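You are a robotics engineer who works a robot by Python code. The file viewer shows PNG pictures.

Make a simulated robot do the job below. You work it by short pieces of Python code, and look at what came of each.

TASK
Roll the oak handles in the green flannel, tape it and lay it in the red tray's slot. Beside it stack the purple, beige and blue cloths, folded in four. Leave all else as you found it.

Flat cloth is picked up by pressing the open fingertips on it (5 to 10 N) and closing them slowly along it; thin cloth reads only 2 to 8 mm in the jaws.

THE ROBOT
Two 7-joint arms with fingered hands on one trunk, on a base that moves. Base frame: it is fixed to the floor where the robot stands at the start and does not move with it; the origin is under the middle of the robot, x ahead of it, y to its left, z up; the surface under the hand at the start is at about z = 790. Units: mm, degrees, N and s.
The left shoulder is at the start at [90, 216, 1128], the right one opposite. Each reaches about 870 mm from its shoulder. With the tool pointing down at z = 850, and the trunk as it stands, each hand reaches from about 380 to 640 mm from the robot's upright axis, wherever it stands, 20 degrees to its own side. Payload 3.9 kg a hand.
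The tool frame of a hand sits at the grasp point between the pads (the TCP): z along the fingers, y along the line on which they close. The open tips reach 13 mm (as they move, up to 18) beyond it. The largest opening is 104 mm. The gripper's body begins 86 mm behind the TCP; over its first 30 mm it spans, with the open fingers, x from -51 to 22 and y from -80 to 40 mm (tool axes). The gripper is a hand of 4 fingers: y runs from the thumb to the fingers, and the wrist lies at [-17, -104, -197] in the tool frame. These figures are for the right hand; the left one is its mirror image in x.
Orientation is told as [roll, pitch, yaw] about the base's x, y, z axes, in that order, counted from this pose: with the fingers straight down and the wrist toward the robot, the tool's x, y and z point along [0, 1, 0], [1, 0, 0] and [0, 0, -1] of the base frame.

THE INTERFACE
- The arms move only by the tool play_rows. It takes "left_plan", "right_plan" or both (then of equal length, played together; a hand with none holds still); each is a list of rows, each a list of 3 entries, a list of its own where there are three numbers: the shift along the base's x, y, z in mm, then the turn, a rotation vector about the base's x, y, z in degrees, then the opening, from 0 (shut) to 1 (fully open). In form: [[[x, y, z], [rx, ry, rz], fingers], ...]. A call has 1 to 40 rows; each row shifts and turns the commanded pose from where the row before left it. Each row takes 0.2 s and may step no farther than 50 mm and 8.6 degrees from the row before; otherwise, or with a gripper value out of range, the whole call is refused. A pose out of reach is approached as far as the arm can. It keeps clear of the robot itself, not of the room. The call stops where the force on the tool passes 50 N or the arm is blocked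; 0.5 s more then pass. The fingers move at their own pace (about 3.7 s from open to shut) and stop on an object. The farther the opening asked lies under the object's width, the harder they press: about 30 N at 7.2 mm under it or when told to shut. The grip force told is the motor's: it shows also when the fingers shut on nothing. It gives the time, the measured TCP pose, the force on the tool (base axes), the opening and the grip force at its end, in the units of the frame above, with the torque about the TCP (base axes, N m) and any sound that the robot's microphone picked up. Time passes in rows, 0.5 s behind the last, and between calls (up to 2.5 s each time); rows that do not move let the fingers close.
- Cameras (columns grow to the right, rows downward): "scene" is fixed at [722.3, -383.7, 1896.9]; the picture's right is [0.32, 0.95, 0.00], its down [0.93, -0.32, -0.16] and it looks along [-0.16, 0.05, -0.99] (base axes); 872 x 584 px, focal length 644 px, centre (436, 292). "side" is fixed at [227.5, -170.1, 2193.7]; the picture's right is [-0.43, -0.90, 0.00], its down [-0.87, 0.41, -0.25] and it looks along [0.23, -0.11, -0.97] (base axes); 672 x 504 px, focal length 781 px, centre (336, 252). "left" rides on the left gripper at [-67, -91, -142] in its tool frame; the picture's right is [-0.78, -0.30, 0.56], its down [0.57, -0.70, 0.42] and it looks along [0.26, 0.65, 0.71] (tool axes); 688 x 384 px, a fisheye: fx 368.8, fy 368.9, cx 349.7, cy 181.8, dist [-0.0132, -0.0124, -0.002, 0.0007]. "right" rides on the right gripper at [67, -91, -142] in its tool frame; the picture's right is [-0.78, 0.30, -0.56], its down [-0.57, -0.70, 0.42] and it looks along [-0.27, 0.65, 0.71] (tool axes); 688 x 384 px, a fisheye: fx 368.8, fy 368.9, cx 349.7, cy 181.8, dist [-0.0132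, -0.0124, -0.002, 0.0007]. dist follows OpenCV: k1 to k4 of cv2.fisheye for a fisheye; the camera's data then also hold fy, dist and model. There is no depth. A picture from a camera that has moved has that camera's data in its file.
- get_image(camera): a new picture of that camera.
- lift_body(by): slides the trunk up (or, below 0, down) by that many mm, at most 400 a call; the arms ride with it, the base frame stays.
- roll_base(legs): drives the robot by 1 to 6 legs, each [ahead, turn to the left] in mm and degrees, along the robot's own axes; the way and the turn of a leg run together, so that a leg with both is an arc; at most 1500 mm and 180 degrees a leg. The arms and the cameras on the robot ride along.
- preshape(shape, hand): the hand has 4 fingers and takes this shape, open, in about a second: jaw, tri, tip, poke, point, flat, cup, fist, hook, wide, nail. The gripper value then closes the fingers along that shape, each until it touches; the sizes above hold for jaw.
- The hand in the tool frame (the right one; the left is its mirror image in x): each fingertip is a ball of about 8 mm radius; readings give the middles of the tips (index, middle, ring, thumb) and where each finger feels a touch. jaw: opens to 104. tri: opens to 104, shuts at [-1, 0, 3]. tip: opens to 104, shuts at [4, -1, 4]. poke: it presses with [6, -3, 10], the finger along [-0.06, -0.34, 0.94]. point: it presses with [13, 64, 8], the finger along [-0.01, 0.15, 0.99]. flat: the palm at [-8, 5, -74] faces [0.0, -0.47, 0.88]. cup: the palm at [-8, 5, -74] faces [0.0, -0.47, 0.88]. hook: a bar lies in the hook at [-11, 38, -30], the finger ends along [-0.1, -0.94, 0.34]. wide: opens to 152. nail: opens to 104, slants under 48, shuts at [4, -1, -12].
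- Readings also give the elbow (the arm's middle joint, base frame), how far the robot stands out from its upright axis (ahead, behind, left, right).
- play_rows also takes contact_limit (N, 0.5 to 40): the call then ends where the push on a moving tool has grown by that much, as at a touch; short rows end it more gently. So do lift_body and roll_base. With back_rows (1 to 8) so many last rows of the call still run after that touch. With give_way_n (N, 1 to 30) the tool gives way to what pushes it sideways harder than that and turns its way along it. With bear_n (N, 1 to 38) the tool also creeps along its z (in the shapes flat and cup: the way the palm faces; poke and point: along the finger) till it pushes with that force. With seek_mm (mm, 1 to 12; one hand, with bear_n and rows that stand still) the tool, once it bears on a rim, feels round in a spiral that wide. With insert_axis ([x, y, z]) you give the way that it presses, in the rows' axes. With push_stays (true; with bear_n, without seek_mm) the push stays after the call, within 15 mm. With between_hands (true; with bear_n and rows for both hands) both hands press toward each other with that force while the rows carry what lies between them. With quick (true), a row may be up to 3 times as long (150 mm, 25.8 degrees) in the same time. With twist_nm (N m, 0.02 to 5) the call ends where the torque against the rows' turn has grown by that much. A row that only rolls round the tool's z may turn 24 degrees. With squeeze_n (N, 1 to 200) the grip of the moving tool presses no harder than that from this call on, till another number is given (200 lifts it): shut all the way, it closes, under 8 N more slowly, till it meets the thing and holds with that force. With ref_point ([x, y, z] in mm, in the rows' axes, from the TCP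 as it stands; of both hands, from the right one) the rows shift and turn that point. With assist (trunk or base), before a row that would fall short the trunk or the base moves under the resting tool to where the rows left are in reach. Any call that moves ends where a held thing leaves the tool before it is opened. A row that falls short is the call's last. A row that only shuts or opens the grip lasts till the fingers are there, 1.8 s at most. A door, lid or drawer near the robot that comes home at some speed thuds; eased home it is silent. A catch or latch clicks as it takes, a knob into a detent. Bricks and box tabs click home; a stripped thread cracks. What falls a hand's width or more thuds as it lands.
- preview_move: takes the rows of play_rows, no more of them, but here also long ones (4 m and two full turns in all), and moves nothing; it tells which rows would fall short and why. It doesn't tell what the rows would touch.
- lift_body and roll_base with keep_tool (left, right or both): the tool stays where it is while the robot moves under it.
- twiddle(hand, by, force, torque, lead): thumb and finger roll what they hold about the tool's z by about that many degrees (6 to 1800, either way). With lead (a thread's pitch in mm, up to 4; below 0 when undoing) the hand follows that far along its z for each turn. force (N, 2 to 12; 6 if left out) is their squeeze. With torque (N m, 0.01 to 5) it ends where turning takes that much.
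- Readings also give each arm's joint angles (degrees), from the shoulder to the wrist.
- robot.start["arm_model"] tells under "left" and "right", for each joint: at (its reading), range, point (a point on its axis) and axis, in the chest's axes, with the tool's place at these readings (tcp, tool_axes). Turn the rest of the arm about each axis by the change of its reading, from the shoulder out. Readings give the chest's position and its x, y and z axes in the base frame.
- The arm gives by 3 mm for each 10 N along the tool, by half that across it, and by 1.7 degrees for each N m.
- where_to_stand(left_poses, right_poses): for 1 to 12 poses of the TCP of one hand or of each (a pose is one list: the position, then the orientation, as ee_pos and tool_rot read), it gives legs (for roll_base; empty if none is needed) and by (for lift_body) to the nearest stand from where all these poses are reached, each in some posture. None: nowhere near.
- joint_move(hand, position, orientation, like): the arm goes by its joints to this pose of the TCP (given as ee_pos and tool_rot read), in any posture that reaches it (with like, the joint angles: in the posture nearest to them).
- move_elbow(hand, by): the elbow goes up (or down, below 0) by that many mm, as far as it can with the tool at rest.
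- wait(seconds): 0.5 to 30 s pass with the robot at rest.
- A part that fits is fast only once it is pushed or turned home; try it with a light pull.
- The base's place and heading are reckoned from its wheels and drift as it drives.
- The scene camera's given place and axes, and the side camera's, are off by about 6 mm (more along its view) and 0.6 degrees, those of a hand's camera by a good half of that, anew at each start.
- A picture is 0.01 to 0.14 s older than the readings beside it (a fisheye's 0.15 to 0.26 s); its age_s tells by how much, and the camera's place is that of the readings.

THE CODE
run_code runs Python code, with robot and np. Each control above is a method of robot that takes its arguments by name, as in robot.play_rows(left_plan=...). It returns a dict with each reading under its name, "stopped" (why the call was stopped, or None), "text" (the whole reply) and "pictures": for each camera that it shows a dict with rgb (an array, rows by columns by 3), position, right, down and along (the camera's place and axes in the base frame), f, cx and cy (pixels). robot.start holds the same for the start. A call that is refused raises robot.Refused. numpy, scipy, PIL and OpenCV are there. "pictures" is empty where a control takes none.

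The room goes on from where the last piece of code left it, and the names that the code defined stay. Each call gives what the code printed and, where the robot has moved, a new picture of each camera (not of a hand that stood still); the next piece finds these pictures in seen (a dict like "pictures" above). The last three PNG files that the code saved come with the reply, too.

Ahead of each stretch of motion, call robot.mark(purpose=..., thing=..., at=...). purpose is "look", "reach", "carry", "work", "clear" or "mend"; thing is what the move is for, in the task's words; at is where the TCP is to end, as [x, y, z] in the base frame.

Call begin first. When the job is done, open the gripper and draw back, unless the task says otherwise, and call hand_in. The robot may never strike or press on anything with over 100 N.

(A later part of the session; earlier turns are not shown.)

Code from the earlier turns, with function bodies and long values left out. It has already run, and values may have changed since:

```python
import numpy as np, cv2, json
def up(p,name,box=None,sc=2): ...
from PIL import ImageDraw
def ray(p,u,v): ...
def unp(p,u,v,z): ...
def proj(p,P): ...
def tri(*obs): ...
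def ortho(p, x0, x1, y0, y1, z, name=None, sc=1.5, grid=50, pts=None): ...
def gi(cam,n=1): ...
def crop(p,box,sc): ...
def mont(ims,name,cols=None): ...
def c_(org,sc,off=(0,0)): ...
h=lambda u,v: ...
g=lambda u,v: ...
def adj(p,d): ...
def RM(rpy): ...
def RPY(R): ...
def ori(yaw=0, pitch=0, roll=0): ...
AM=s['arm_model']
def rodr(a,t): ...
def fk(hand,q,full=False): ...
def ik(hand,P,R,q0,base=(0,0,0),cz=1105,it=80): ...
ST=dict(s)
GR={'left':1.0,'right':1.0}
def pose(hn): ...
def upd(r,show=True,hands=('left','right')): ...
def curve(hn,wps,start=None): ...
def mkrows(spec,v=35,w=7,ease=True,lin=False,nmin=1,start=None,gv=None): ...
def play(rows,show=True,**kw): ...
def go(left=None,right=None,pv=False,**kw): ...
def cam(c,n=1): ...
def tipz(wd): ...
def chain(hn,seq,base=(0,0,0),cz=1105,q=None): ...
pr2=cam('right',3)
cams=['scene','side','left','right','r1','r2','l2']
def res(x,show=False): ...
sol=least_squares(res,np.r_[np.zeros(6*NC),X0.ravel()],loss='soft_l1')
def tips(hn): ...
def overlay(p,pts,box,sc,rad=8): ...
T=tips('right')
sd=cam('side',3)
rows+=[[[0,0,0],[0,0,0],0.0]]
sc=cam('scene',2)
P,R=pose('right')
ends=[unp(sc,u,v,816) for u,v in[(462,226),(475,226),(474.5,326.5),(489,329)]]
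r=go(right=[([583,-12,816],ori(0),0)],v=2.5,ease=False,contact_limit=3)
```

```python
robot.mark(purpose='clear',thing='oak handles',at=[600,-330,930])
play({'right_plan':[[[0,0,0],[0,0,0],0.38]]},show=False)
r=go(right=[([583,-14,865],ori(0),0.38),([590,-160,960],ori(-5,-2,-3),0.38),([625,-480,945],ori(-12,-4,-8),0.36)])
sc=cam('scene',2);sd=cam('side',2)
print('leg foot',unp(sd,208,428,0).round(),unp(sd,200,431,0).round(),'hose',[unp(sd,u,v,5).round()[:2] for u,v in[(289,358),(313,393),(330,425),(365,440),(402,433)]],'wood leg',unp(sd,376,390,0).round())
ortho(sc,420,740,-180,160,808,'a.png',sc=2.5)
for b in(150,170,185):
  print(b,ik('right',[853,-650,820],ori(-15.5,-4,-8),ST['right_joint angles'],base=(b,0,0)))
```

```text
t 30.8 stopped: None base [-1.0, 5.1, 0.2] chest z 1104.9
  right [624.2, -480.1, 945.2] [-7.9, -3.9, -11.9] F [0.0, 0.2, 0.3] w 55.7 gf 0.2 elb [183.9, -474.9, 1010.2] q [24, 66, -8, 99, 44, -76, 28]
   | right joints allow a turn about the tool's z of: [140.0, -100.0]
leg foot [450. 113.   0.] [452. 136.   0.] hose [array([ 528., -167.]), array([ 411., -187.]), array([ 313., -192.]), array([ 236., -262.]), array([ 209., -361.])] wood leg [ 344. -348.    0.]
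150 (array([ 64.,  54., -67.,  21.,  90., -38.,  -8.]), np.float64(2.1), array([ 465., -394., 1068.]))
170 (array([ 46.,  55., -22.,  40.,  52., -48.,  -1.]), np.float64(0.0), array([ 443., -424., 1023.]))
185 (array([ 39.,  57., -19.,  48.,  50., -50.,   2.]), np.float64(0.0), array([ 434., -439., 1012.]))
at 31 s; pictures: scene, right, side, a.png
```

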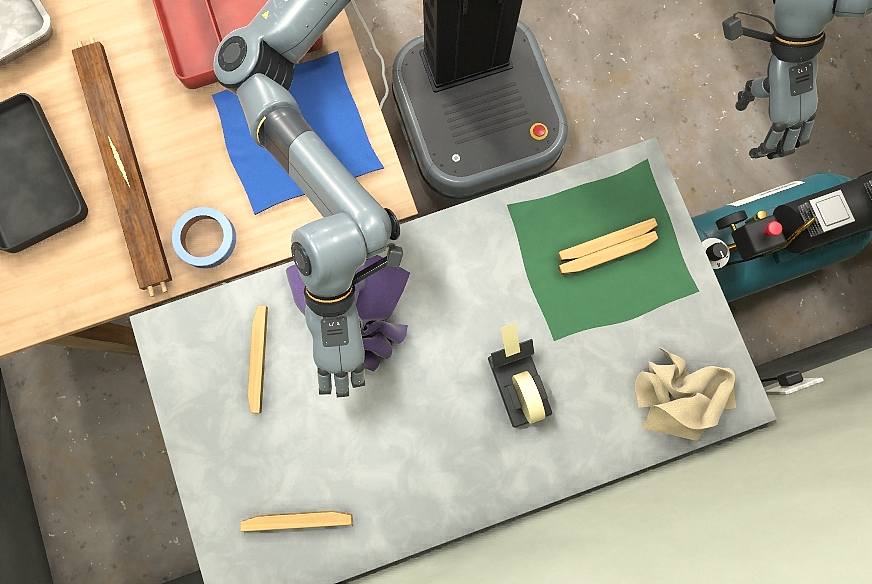

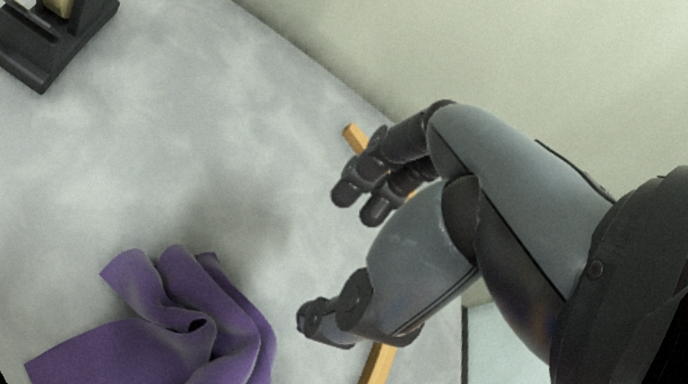

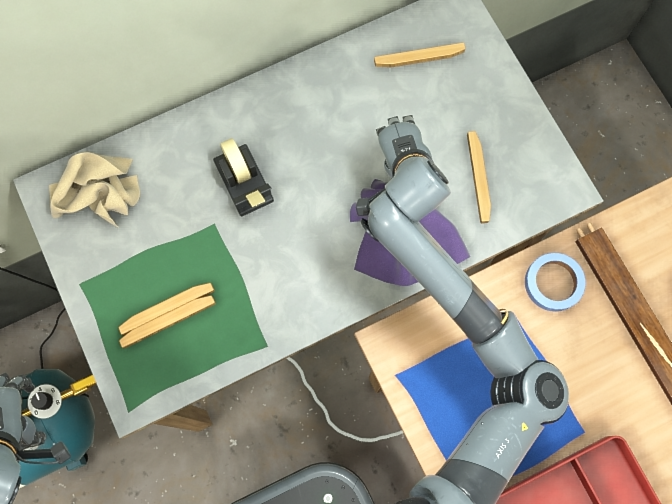

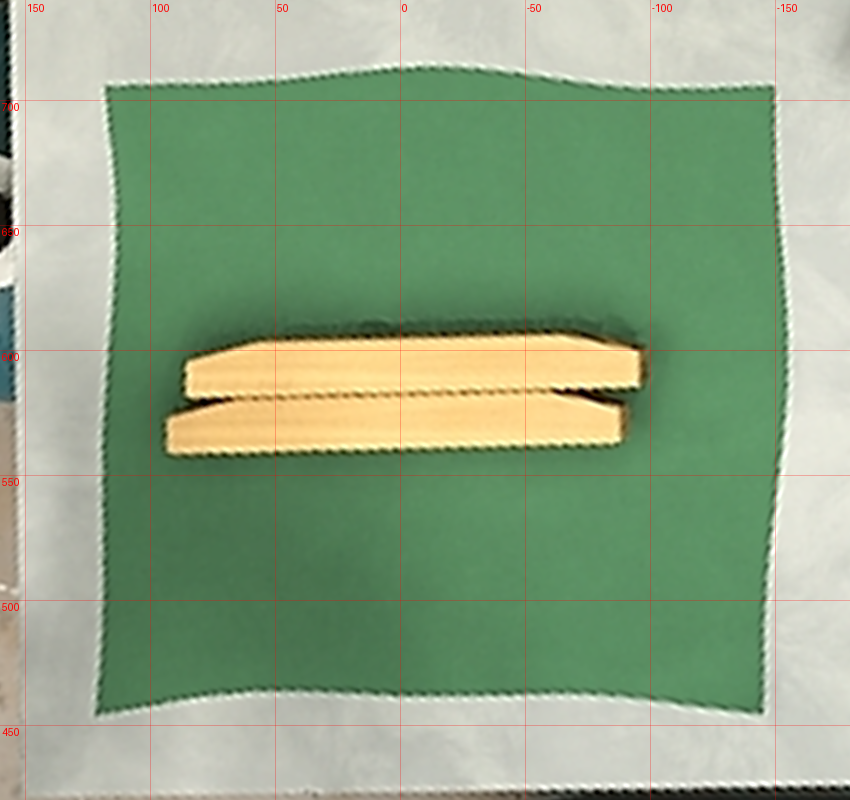

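```python
robot.mark(purpose='reach',thing='far oak handle',at=[853,-650,821])
upd(robot.roll_base(legs=[[170,0]]))
sc=cam('scene',2)
H4=[unp(sc,u/2,v/2,816) for u,v in[(481,1043),(482,1062),(703,1030),(704,1050)]];print(np.round(H4,1))
H3=[unp(sc,u/2,v/2,816) for u,v in[(517,612),(534,613),(501,825),(521,826)]];print(np.round(H3,1))
go(right=[([835,-610,895],ori(-15,-4,-8),0.36),([849,-648,865],ori(-15.5,-4,-8),0.36)])
pr=cam('right',2);ortho(pr,760,940,-770,-520,816,'a.png',sc=3.5,pts=tips('right'))
```

```text
t 32.8 stopped: None base [169.1, 2.0, -0.0] chest z 1105.0
  left [657.6, 231.1, 950.4] [0.2, 0.1, -0.1] F [-0.1, 0.1, -0.1] w 61.4 gf 0.2 elb [320.0, 492.0, 1195.9] q [72, 100, -66, 125, -103, 60, -129]
  right [792.5, -479.7, 945.5] [-7.9, -4.0, -11.9] F [-0.1, 0.2, 0.3] w 55.7 gf 0.0 elb [353.0, -474.9, 1010.0] q [24, 66, -8, 99, 44, -76, 28]
[[ 816.7 -731.6  816. ]
 [ 831.  -734.9  816. ]
 [ 864.6 -559.6  816. ]
 [ 879.6 -563.5  816. ]]
[[ 489.4 -606.5  816. ]
 [ 494.8 -593.1  816. ]
 [ 655.9 -668.6  816. ]
 [ 661.9 -653.2  816. ]]
t 34.8 stopped: None base [169.1, 2.0, -0.0] chest z 1105.1
  right [849.6, -648.1, 864.6] [-8.1, -3.8, -15.5] F [0.3, 0.4, 0.2] w 55.7 gf 0.0 elb [434.0, -434.2, 1030.0] q [45, 57, -18, 46, 49, -55, 0]
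   | right joints allow a turn about the tool's z of: [60.0, -10.0]
at 35 s; pictures: scene, right, left, side, a.png
```

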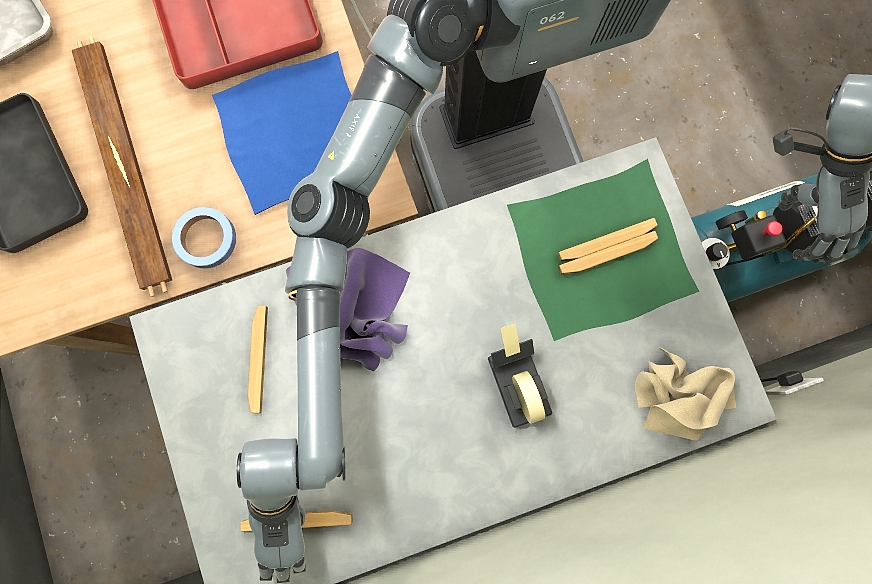

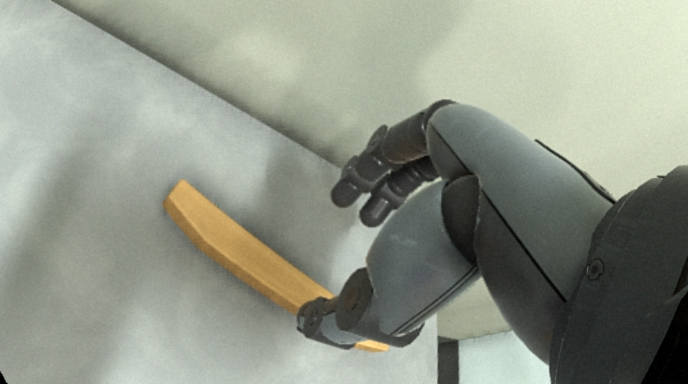

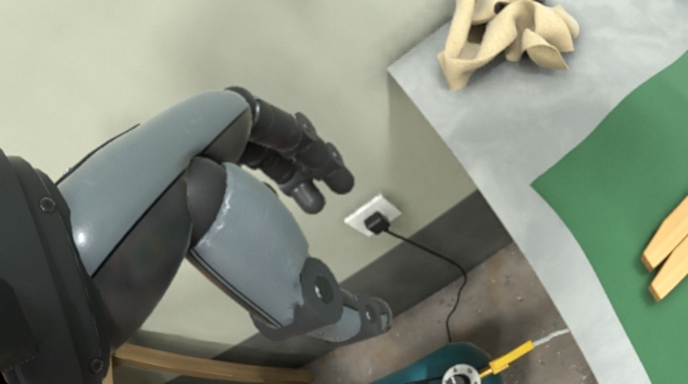

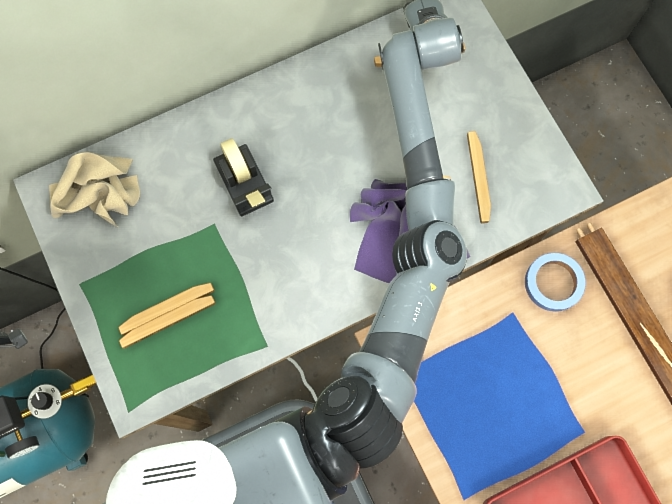

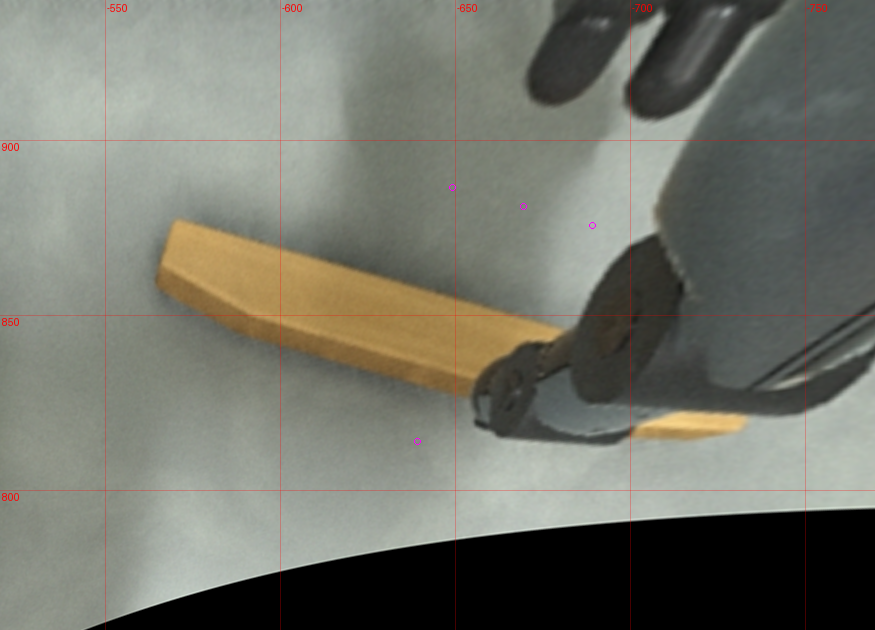

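```python
def shift(hn,d,g=None,n=1,rv=(0,0,0),**kw):
    g=GR[hn] if g is None else g
    return play({hn+'_plan':[[(np.array(d,float)/n).tolist(),(np.array(rv,float)/n).tolist(),g]]*n},**kw)
go(right=[([845,-649,828],ori(-15.5,-4,-8),0.36)],show=False)
r=shift('right',[0,0,-21],n=7,contact_limit=3)
if r['stopped']:
    zt=ST['right_ee_pos'][2]
    r=play({'right_plan':[[[0,0,2.5],[0,0,0],0.33],[[0,0,0],[0,0,0],0.0]]},squeeze_n=12)
```

```text
t 37.4 stopped: stopped in row 5 (right hand): the force on the tool changed by as much as was asked; the commanded pose now lies on the row's line, as far along as the tool got base [169.1, 2.0, -0.0] chest z 1105.1
  right [845.1, -648.9, 820.7] [-8.2, -3.8, -15.6] F [0.2, 0.2, 0.6] w 55.4 gf 0.0 elb [432.1, -428.0, 1013.8] q [43, 55, -18, 44, 48, -50, 0]
   | right_touch: [-, -, -, [3.9, -40.9, 13.5]]
   | right joints allow a turn about the tool's z of: [60.0, -10.0]
   | stopped in row 5 (right hand): the force on the tool changed by as much as was asked; the commanded pose now lies on the row's line, as far along as the tool got
t 39.6 stopped: None base [169.1, 2.0, -0.0] chest z 1105.1
  right [845.5, -648.7, 822.7] [-8.2, -3.9, -15.6] F [0.4, 0.1, 0.8] w 17.7 gf 11.3 elb [431.9, -429.2, 1014.1] q [42, 55, -18, 44, 48, -50, 0]
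   | right_touch: [[8.1, 11.2, 3.6], [-11.1, 11.5, 3.6], [-29.2, 10.4, 7.4], [0.3, -11.5, 2.8]]
   | right joints allow a turn about the tool's z of: [60.0, -10.0]
at 40 s; pictures: scene, right, side
```

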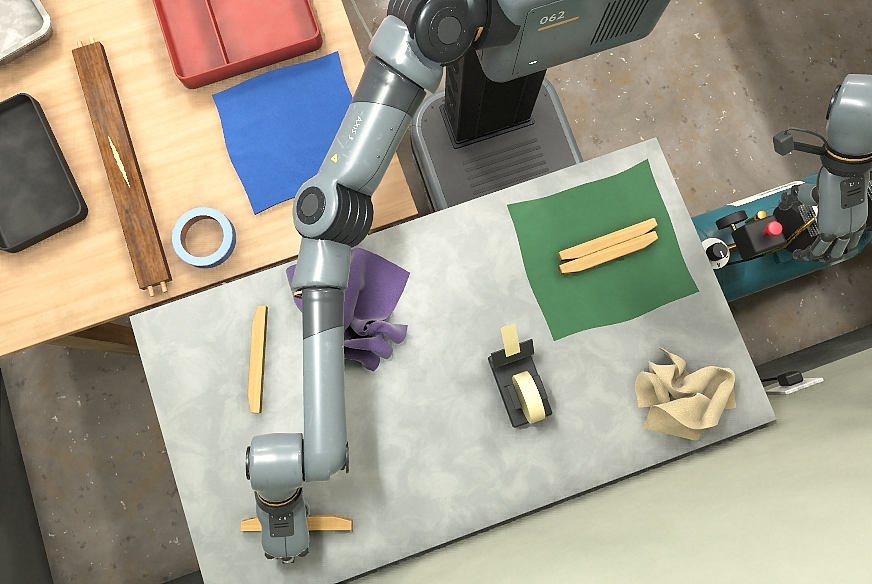

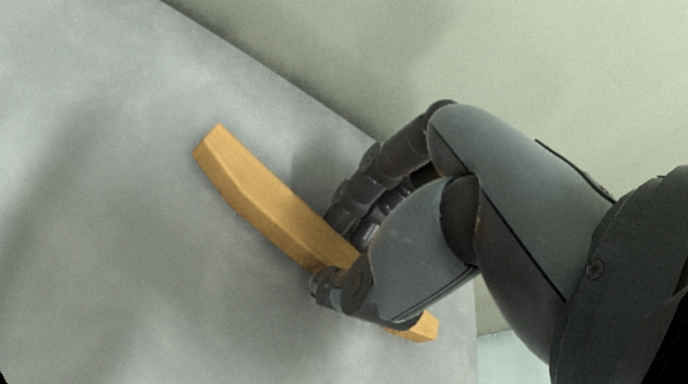

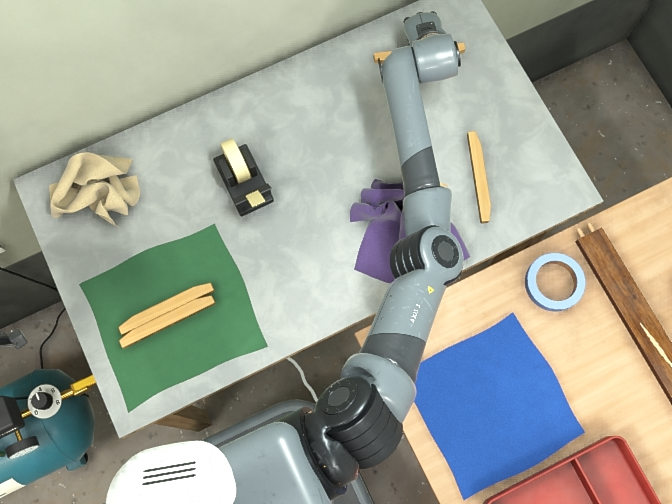

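```python
sc=cam('scene',2);P,R=pose('right')
e=[unp(sc,u,v,816) for u,v in[(241,525.5),(353,525)]];print(np.round(e,1),(e[0]+e[1])/2-P)
robot.mark(purpose='carry',thing='far oak handle',at=[554,-686,822])
W=[([838,-648,860],ori(-12,-4,-8),0),([680,-675,885],ori(35,-4,-8),0),([554,-686,860],ori(68,-4,-8),0),([554,-686,832],ori(70.2,-4,-8),0)]
go(right=W,pv=True)
```

```text
[[ 822.9 -732.6  816. ]
 [ 880.1 -561.9  816. ]] [ 5.98653571  1.45987043 -6.7       ]
15 rows: every row is in reach
right fingertips at the last pose, as now bent (base frame): [[552.0, -668.0, 828.0], [570.0, -674.0, 831.0], [585.0, -686.0, 836.0], [548.0, -702.0, 829.0]]
at 40 s; pictures: scene, side
```

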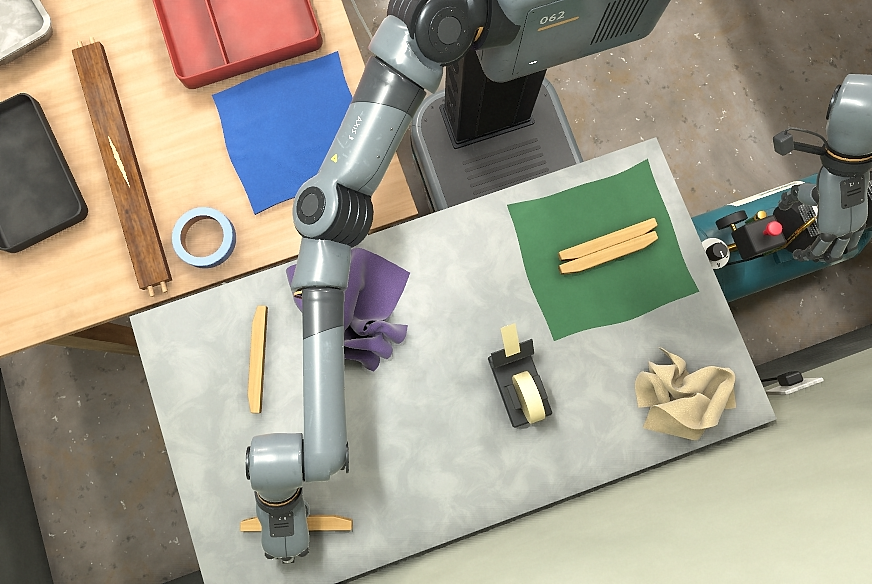

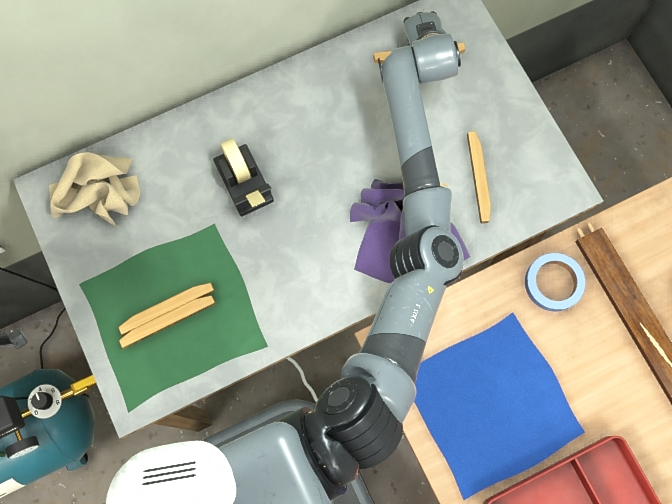

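```python
W=[([838,-648,860],ori(-12,-4,-8),0),([680,-675,885],ori(35,-4,-8),0),([553,-687,860],ori(69,-4,-8),0),([553,-687,833],ori(72.5,-4,-8),0)]
go(right=W,show=False)
r=shift('right',[0,0,-18],n=6,contact_limit=3)
pr=cam('right',2);ortho(pr,440,700,-760,-540,816,'a.png',sc=3,pts=tips('right'))
```

```text
t 44.8 stopped: stopped in row 6 (right hand): the force on the tool changed by as much as was asked; the commanded pose now lies on the row's line, as far along as the tool got base [169.1, 2.0, -0.0] chest z 1105.1
  right [553.0, -687.9, 822.8] [-7.9, -4.2, 72.6] F [0.3, 0.1, 0.6] w 17.5 gf 11.7 elb [335.1, -491.9, 1045.0] q [22, 72, 11, 34, 95, -108, -116]
   | right_touch: [[9.4, 10.0, 3.6], [-11.6, 9.9, 3.6], [-31.0, 7.1, 7.5], [0.1, -11.9, 3.2]]
   | right joints allow a turn about the tool's z of: [260.0, 0.0]
   | stopped in row 6 (right hand): the force on the tool changed by as much as was asked; the commanded pose now lies on the row's line, as far along as the tool got
at 45 s; pictures: scene, right, side, a.png
```

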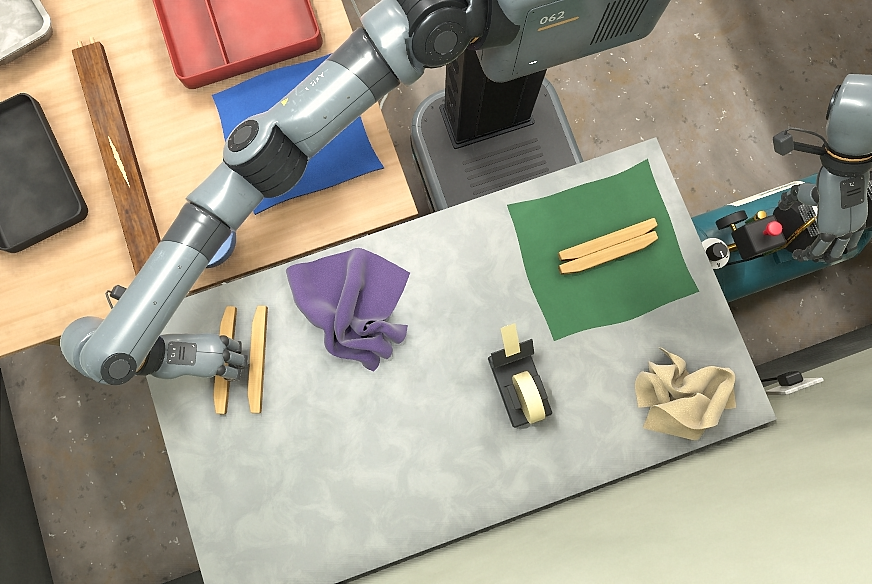

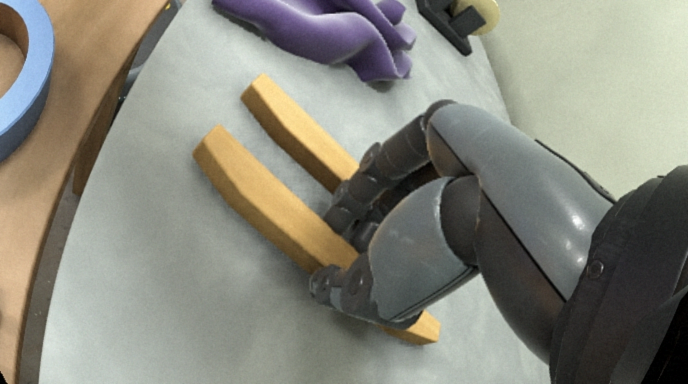

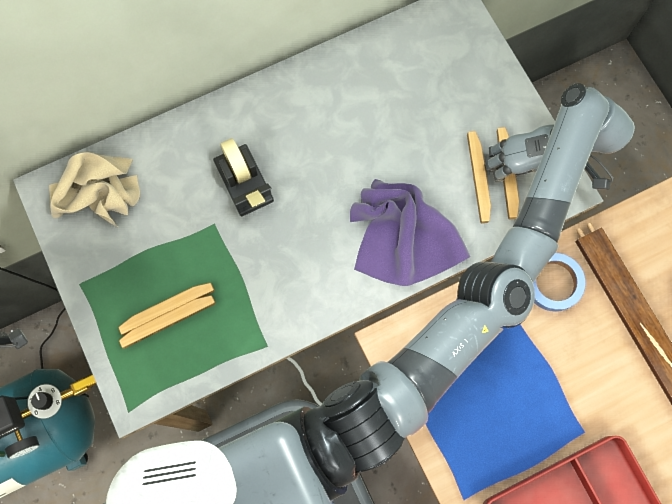

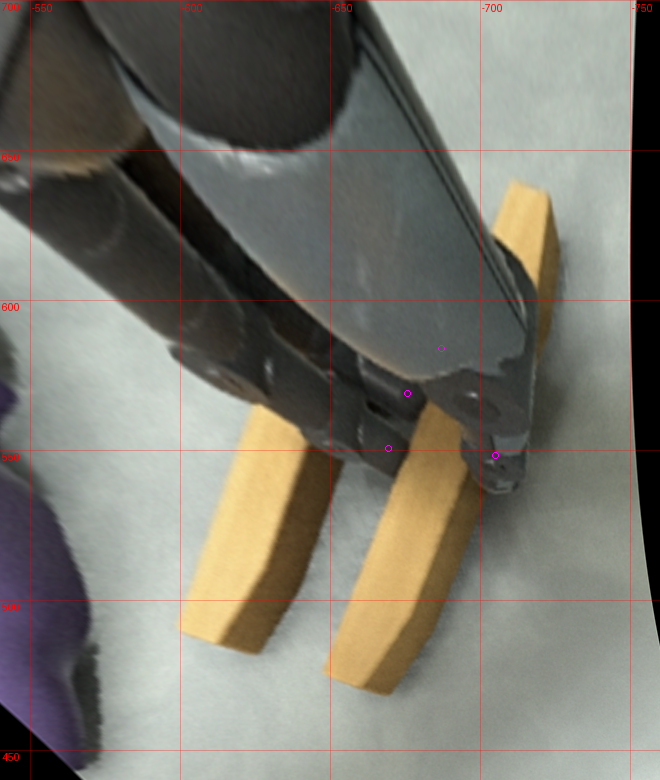

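```python
robot.mark(purpose='reach',thing='oak handles (second pair)',at=[562,-663,820])
play({'right_plan':[[[0,0,0],[0,0,0],0.185]]},show=False)
go(right=[([553,-688,846],ori(72,-3,-6),0.19)],v=12,show=False)
go(right=[([558,-674,853],ori(71,-1,-3),0.40),([562,-663,846],ori(70.2),0.61)],gv=0.04,show=False)
print(ST['right_grip_width'])
go(right=[([562,-663,826],ori(70.2),0.61)],v=12,show=False)
r=shift('right',[0,0,-15],n=5,contact_limit=3)
if r['stopped'] and ST['right_ee_pos'][2]<822:
    rows=[[[0,0,1.8],[0,0,0],0.58]]+[[[0,0,0],[0,0,0],float(f)] for f in np.linspace(0.55,0.32,6)]+[[[0,0,0],[0,0,0],0.0]]
    r=play({'right_plan':rows},squeeze_n=14)
```

```text
93.2
t 53.1 stopped: stopped in row 5 (right hand): the force on the tool changed by as much as was asked; the commanded pose now lies on the row's line, as far along as the tool got base [169.1, 2.0, -0.0] chest z 1105.1
  right [561.4, -662.9, 818.2] [0.0, -0.2, 70.0] F [0.0, 0.1, 0.4] w 92.5 gf 0.1 elb [320.7, -492.0, 1029.1] q [17, 70, 11, 47, 95, -106, -102]
   | right_touch: [-, [-16.5, 55.5, 12.6], -, -]
   | right joints allow a turn about the tool's z of: [250.0, -20.0]
   | stopped in row 5 (right hand): the force on the tool changed by as much as was asked; the commanded pose now lies on the row's line, as far along as the tool got
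t 61.2 stopped: None base [169.1, 2.0, -0.0] chest z 1105.1
  right [561.6, -662.9, 819.6] [0.1, -0.1, 70.1] F [-0.2, 0.1, -0.2] w 39.6 gf 14.1 elb [321.0, -493.0, 1030.1] q [17, 71, 11, 47, 95, -107, -101]
   | left_mean force: [0.1, 0.22, -0.1]
   | right_mean force: [-0.18, 0.13, -0.25]
   | right_touch: [[9.7, 23.1, 4.2], [-11.2, 22.1, 2.7], [-32.3, 21.9, 1.2], [-0.2, -21.1, 2.7]]
   | right joints allow a turn about the tool's z of: [250.0, -20.0]
at 61 s; pictures: scene, right, side
```

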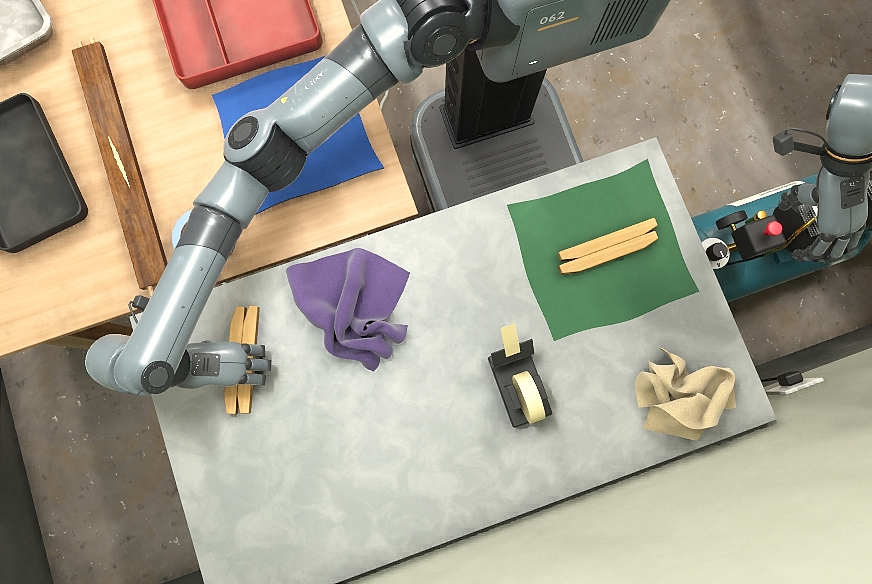

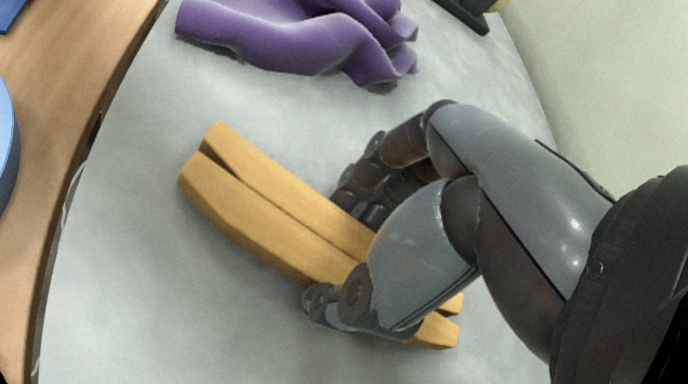

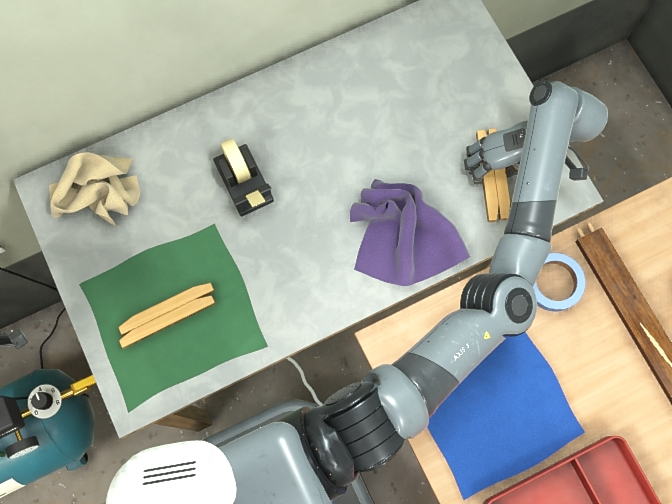

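```python
def best(hn,P,R,base,cz,branch,n=14):
    out=[]
    rs=np.random.RandomState(0)
    for i in range(n):
        q0=np.array([rs.uniform(10,100),rs.uniform(20,90),rs.uniform(-110,0),100,30,-70,70.])
        if branch>0: q0[4:]=[-130,60,-100]
        q,e,el=ik(hn,P,R,q0,base=base,cz=cz,it=45)
        rg=np.array(AM[hn]['range']);m=np.minimum(q-rg[:,0],rg[:,1]-q).min()
        if np.sign(q[5])==branch: out.append((e>1,-m,e,q.astype(int).tolist(),el.astype(int).tolist()))
    out.sort();return out[0][1:] if out else None
for bx,cz in[(30,1105),(30,1200),(-20,1150)]:
    print('base',bx,cz)
    for P,R in[([487,-104,820],ori(0,0,5)),([575,-104,860],ori(0,50,5)),([680,-104,820],ori(0,0,5)),([590,-104,860],ori(0,-45,5))]:
        print('  R',P,best('right',P,R,(bx,0,0),cz,-1,5))
    for P,R in[([487,76,820],ori(0,0,-5)),([575,76,860],ori(0,50,-5)),([680,76,820],ori(0,0,-5)),([590,76,860],ori(0,-45,-5))]:
        print('  L',P,best('left',P,R,(bx,0,0),cz,1,5))
sc=cam('scene',2);P,R=pose('right')
ends=[unp(sc,u,v,816) for u,v in[(240,306.5),(253,306),(231,414),(244.5,413)]]
print([(R.T@(e-P)).round(1) for e in ends])
```

```text
base 30 1105
  R [487, -104, 820] (np.float64(-5.0), np.float64(0.0), [22, 54, -50, 139, 17, -84, 74], [217, -437, 944])
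  R [575, -104, 860] (np.float64(-29.0), np.float64(0.0), [82, 49, -80, 85, 105, -86, 54], [380, -348, 1128])
  R [680, -104, 820] (np.float64(-43.0), np.float64(0.0), [48, 46, -56, 101, 35, -68, 65], [325, -382, 990])
  R [590, -104, 860] (np.float64(-25.0), np.float64(0.0), [8, 42, -46, 119, -45, -52, 86], [161, -401, 883])
  L [487, 76, 820] (np.float64(-17.0), np.float64(0.0), [63, 66, -69, 127, -136, 71, -96], [310, 437, 1092])
  L [575, 76, 860] (np.float64(-27.0), np.float64(0.0), [83, 43, -85, 61, -72, 87, -145], [392, 321, 1119])
  L [680, 76, 820] (np.float64(-50.0), np.float64(0.0), [85, 51, -91, 83, -114, 47, -115], [375, 357, 1142])
  L [590, 76, 860] (np.float64(-4.0), np.float64(0.0), [124, 17, -141, 121, -160, 85, -12], [368, 150, 1267])
base 30 1200
  R [487, -104, 820] (np.float64(-17.0), np.float64(0.0), [11, 46, -52, 127, 3, -73, 70], [170, -412, 990])
  R [575, -104, 860] (np.float64(-34.0), np.float64(0.0), [72, 42, -80, 79, 97, -81, 52], [382, -334, 1166])
  R [680, -104, 820] (np.float64(-53.0), np.float64(0.0), [41, 39, -58, 91, 25, -59, 64], [307, -361, 1039])
  R [590, -104, 860] (np.float64(-41.0), np.float64(0.0), [1, 34, -44, 103, -65, -40, 100], [125, -367, 949])
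  L [487, 76, 820] (np.float64(-17.0), np.float64(0.0), [72, 59, -93, 120, -147, 61, -81], [343, 403, 1192])
  L [575, 76, 860] (np.float64(-24.0), np.float64(0.0), [70, 35, -76, 53, -85, 84, -148], [388, 306, 1144])
  L [680, 76, 820] (np.float64(-42.0), np.float64(0.0), [79, 44, -96, 75, -122, 40, -109], [386, 333, 1193])
  L [590, 76, 860] (np.float64(-2.0), np.float64(5.5), [109, 6, -145, 108, -162, 89, -8], [392, 125, 1269])
base -20 1150
  R [487, -104, 820] (np.float64(-18.0), np.float64(0.0), [26, 52, -54, 126, 17, -75, 73], [185, -425, 986])
  R [575, -104, 860] (np.float64(-28.0), np.float64(0.0), [78, 36, -78, 63, 101, -87, 44], [349, -295, 1136])
  R [680, -104, 820] (np.float64(-59.0), np.float64(0.0), [63, 45, -77, 85, 43, -51, 72], [312, -359, 1084])
  R [590, -104, 860] (np.float64(-40.0), np.float64(0.0), [12, 37, -46, 104, -50, -44, 93], [133, -378, 918])
  L [487, 76, 820] (np.float64(-29.0), np.float64(0.0), [78, 61, -90, 114, -135, 58, -90], [295, 402, 1172])
  L [575, 76, 860] (np.float64(-16.0), np.float64(0.0), [77, 28, -77, 35, -82, 90, -156], [354, 260, 1119])
  L [680, 76, 820] (np.float64(-48.0), np.float64(0.0), [81, 42, -93, 65, -109, 41, -124], [342, 319, 1153])
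  L [590, 76, 860] (np.float64(-2.0), np.float64(7.6), [117, 11, -145, 107, -162, 79, -10], [334, 136, 1266])
[array([85.5, -2.8,  3.7]), array([86.9, 19.1,  3.8]), array([-93.7,  -5.2,   3.4]), array([-91.6,  16.9,   3.5])]
at 63 s; pictures: none, as the robot has not moved
```

```python
robot.mark(purpose='carry',thing='oak handles (second pair)',at=[583,-10,836])
upd(robot.lift_body(by=80),hands=['right'])
upd(robot.roll_base(legs=[[-155,0]]),hands=['right'])
r=go(right=[([490,-470,925],ori(48),0),([535,-230,915],ori(20),0),([582,-11,862],ori(0),0)])
sc=cam('scene',2);ortho(sc,500,680,-140,120,820,'a.png',sc=4,grid=20)
pr=cam('right',2);crop(pr,(100,80,500,384),2.5).save('b.png')
```

```text
t 64.8 stopped: None base [169.1, 2.0, -0.0] chest z 1183.8
  right [562.2, -663.4, 899.0] [0.1, -0.1, 70.0] F [0.3, 0.2, -0.7] w 39.3 gf 14.2 elb [320.1, -493.1, 1109.0] q [17, 71, 11, 47, 95, -106, -101]
   | right_touch: [[9.2, 23.0, 4.0], [-11.3, 21.9, 3.6], [-31.8, 21.2, 1.3], [0.6, -21.3, 2.8]]
t 71.3 stopped: None base [16.9, -0.8, -0.0] chest z 1184.0
  right [409.1, -663.9, 899.1] [0.1, -0.1, 70.0] F [-0.1, 0.0, -0.8] w 39.6 gf 14.2 elb [168.0, -492.9, 1110.0] q [17, 71, 11, 47, 95, -107, -101]
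   | right_touch: [[9.6, 22.7, 3.6], [-11.8, 22.3, 4.4], [-31.4, 21.9, -0.2], [-0.1, -21.4, 3.1]]
t 76.2 stopped: None base [16.9, -0.8, -0.0] chest z 1184.1
  right [581.9, -11.0, 862.4] [-0.2, 0.2, 0.2] F [-0.2, 0.1, -0.6] w 39.8 gf 13.6 elb [270.9, -290.0, 963.9] q [33, 21, -50, 104, 8, -87, 60]
   | right_touch: [[9.5, 23.0, 3.4], [-11.0, 23.8, 4.1], [-31.2, 22.9, 0.9], [0.3, -20.2, 3.4]]
   | right joints allow a turn about the tool's z of: [60.0, -230.0]
at 77 s; pictures: scene, right, left, side, a.png, b.png
```

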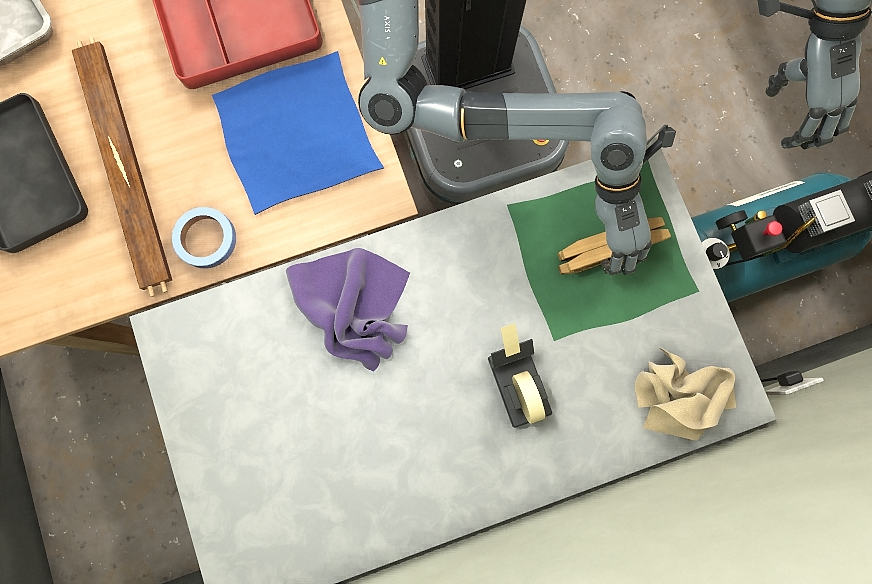

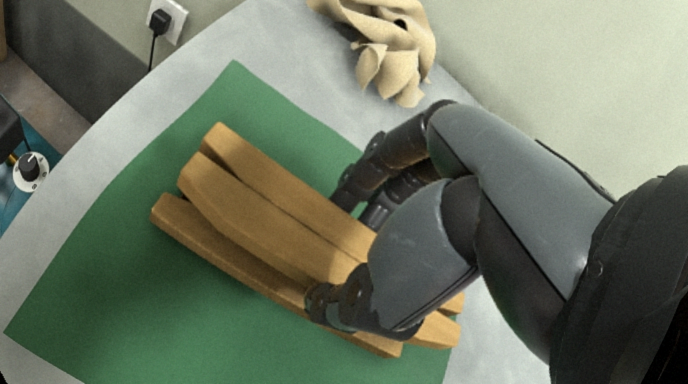

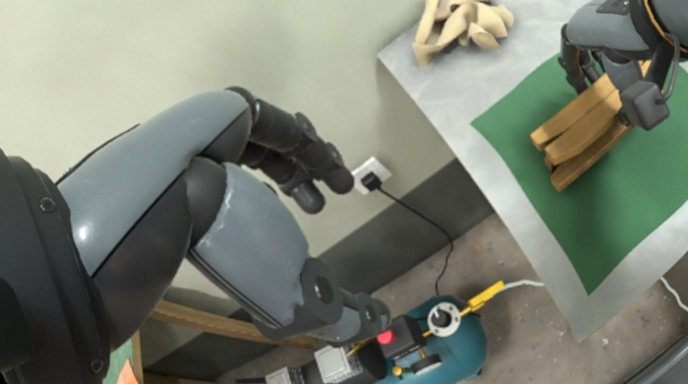

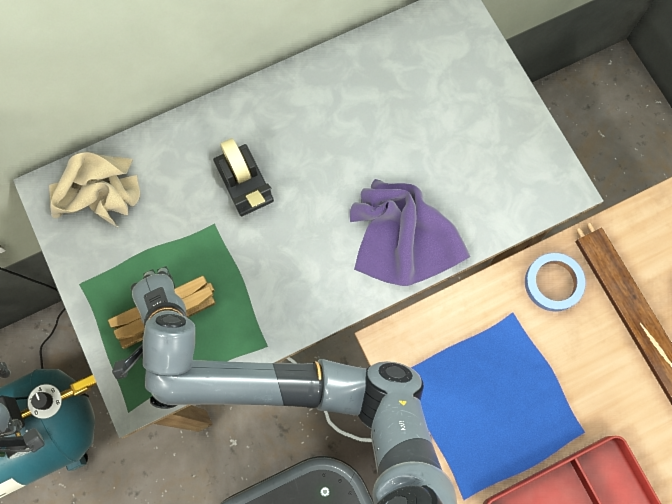

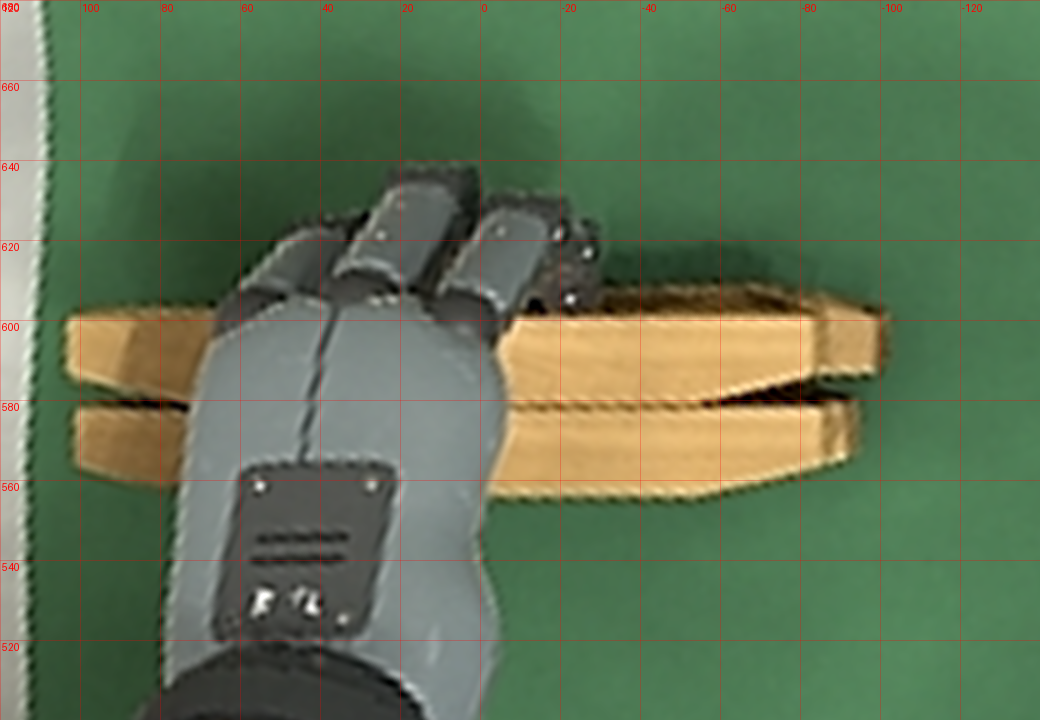

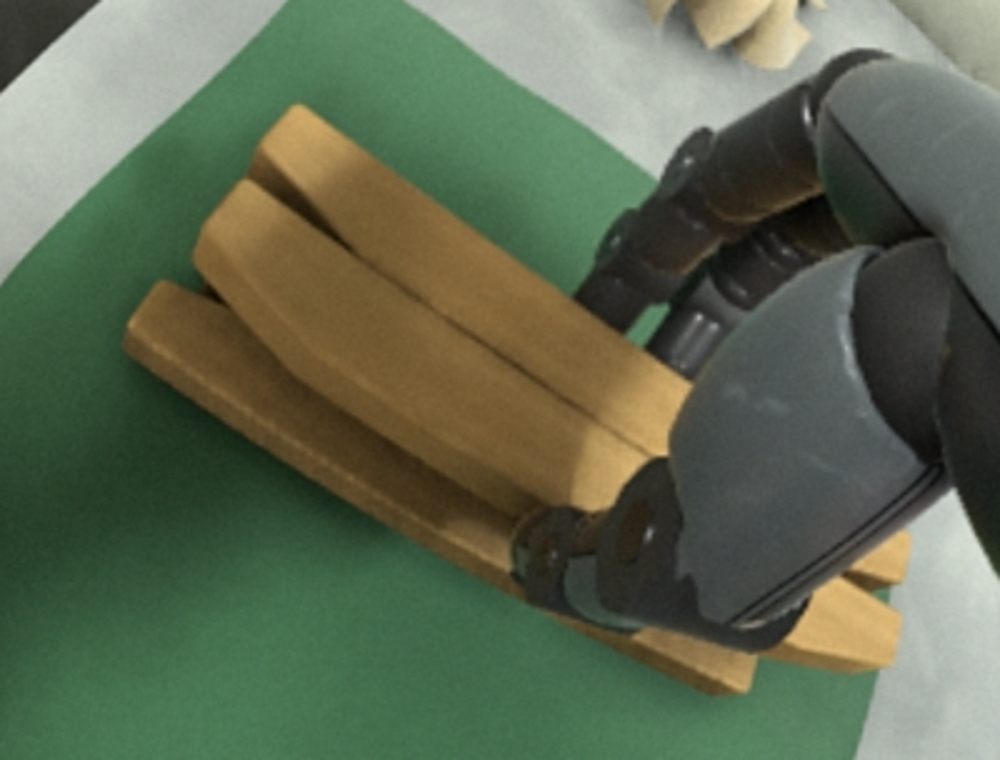

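```python
go(right=[([582,-11.5,845],ori(1.3),0)],v=10,show=False)
r=shift('right',[0,0,-20],n=8,contact_limit=3)
if r['stopped']:
    robot.mark(purpose='clear',thing='oak handles',at=[520,-110,900])
    play({'right_plan':[[[0,0,0],[0,0,0],0.38]]},show=False)
    go(right=[([582,-14,880],ori(1),0.38),([520,-110,905],ori(0,0,5),0.3)])
sc=cam('scene',2);ortho(sc,420,740,-180,160,805,'a.png',sc=2.5,grid=20)
```

```text
t 81.8 stopped: stopped in row 7 (right hand): the force on the tool changed by as much as was asked; the commanded pose now lies on the row's line, as far along as the tool got base [16.9, -0.8, -0.0] chest z 1184.1
  right [581.6, -10.8, 835.4] [0.0, -0.2, 1.1] F [-0.2, 0.1, 1.3] w 39.6 gf 14.2 elb [261.0, -293.2, 957.0] q [31, 22, -51, 102, 6, -82, 60]
   | right_touch: [[8.6, 22.6, 3.7], [-10.9, 23.4, 4.5], [-31.8, 21.9, 0.6], [-0.5, -21.1, 2.9]]
   | right joints allow a turn about the tool's z of: [70.0, -180.0]
   | stopped in row 7 (right hand): the force on the tool changed by as much as was asked; the commanded pose now lies on the row's line, as far along as the tool got
t 84.8 stopped: None base [16.9, -0.8, -0.1] chest z 1183.9
  right [519.7, -111.0, 905.3] [5.4, -0.1, 0.1] F [0.2, 0.3, 0.0] w 45.8 gf 0.0 elb [191.1, -372.0, 955.1] q [16, 36, -36, 130, 14, -88, 55]
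   | right joints allow a turn about the tool's z of: [40.0, -240.0]
at 85 s; pictures: scene, right, side, a.png
```

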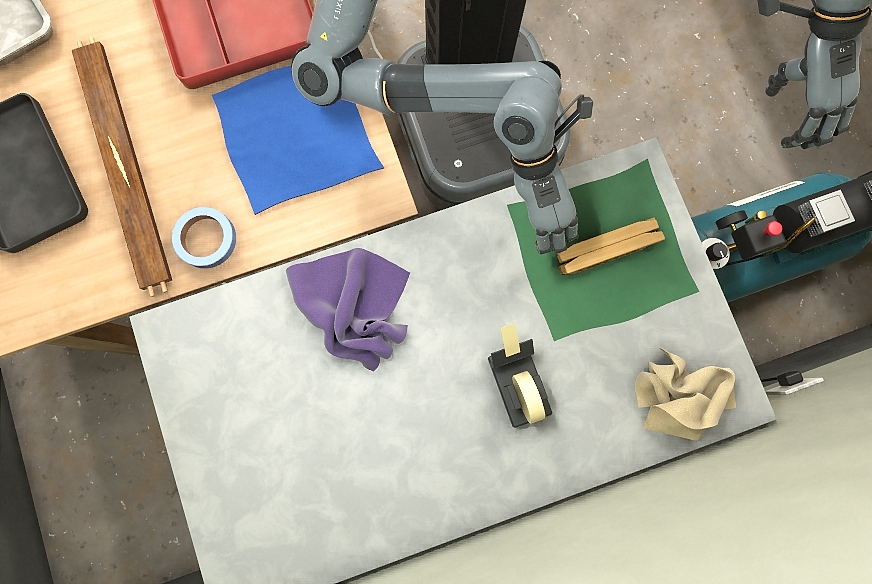

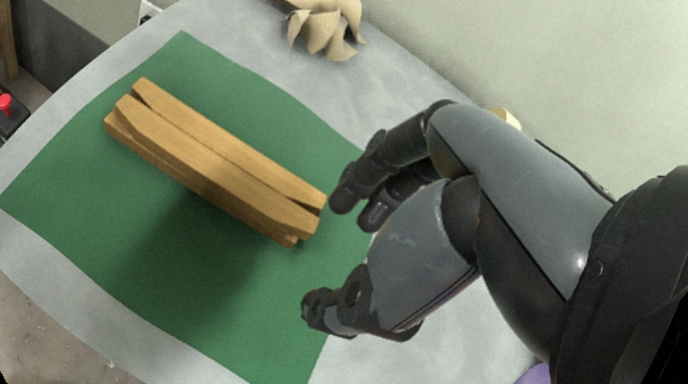

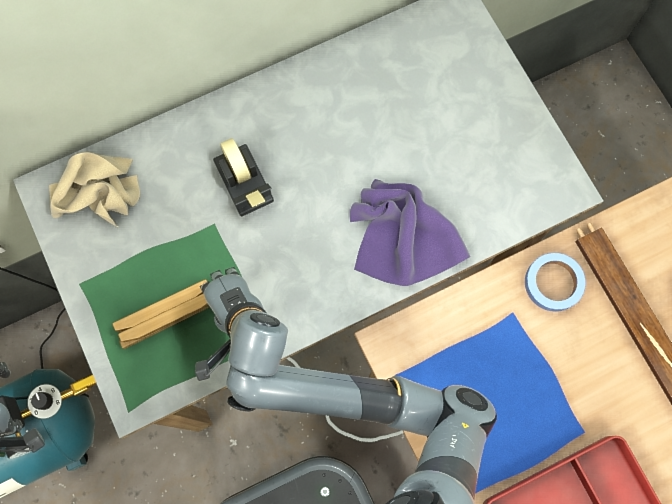

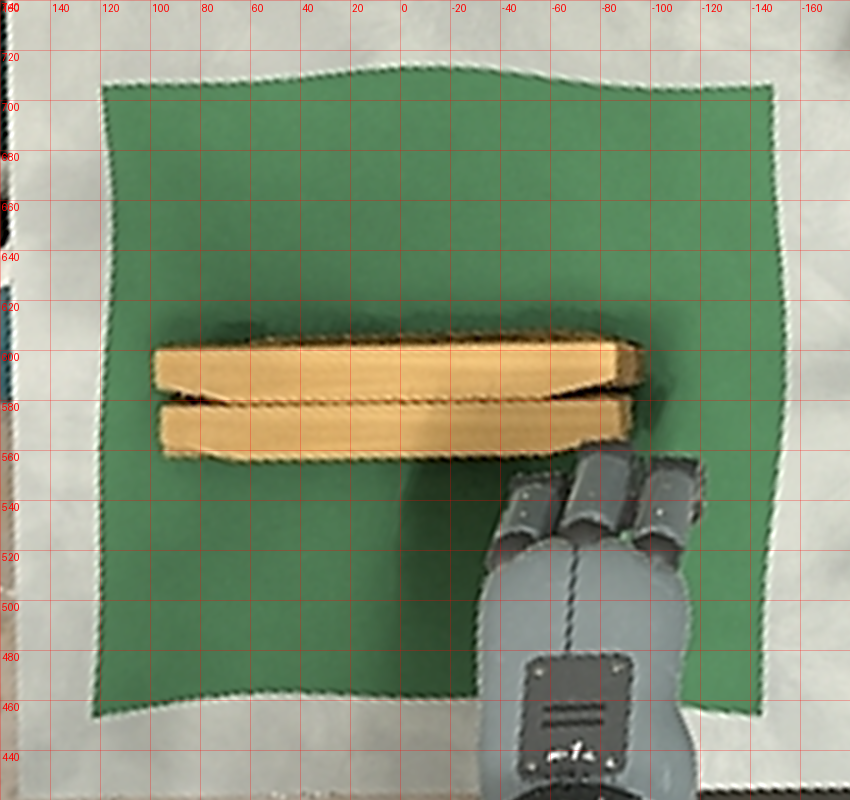

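```python
robot.mark(purpose='reach',thing='green flannel near edge',at=[487,60,820])
q,e,el=ik('left',[495,170,975],ori(-10,0,-4),[16,36,-36,130,14,-88,55],base=(17,0,0),cz=1184);print(q,e,el)
try:
    upd(robot.joint_move(hand='left',position=[495,170,975],orientation=RPY(ori(-10,0,-4)).tolist(),like=q.tolist()))
except robot.Refused as ex: print('refused',ex)
```

```text
[ 18.  67. -26. 142.  44. -78.  56.] 6.2 [ 180.  479. 1078.]
t 89.2 stopped: None base [16.9, -0.8, -0.0] chest z 1184.3
  left [495.3, 169.8, 974.9] [-4.1, 0.0, -10.0] F [0.1, 0.1, -0.1] w 61.4 gf 0.0 elb [180.1, 477.0, 1074.9] q [18, 66, -25, 142, 44, -78, 55]
  right [519.9, -110.4, 905.2] [5.2, 0.0, 0.2] F [-0.1, 0.2, 0.0] w 45.8 gf 0.1 elb [192.1, -372.0, 956.2] q [16, 36, -36, 130, 14, -89, 55]
at 89 s; pictures: scene, left, side
```

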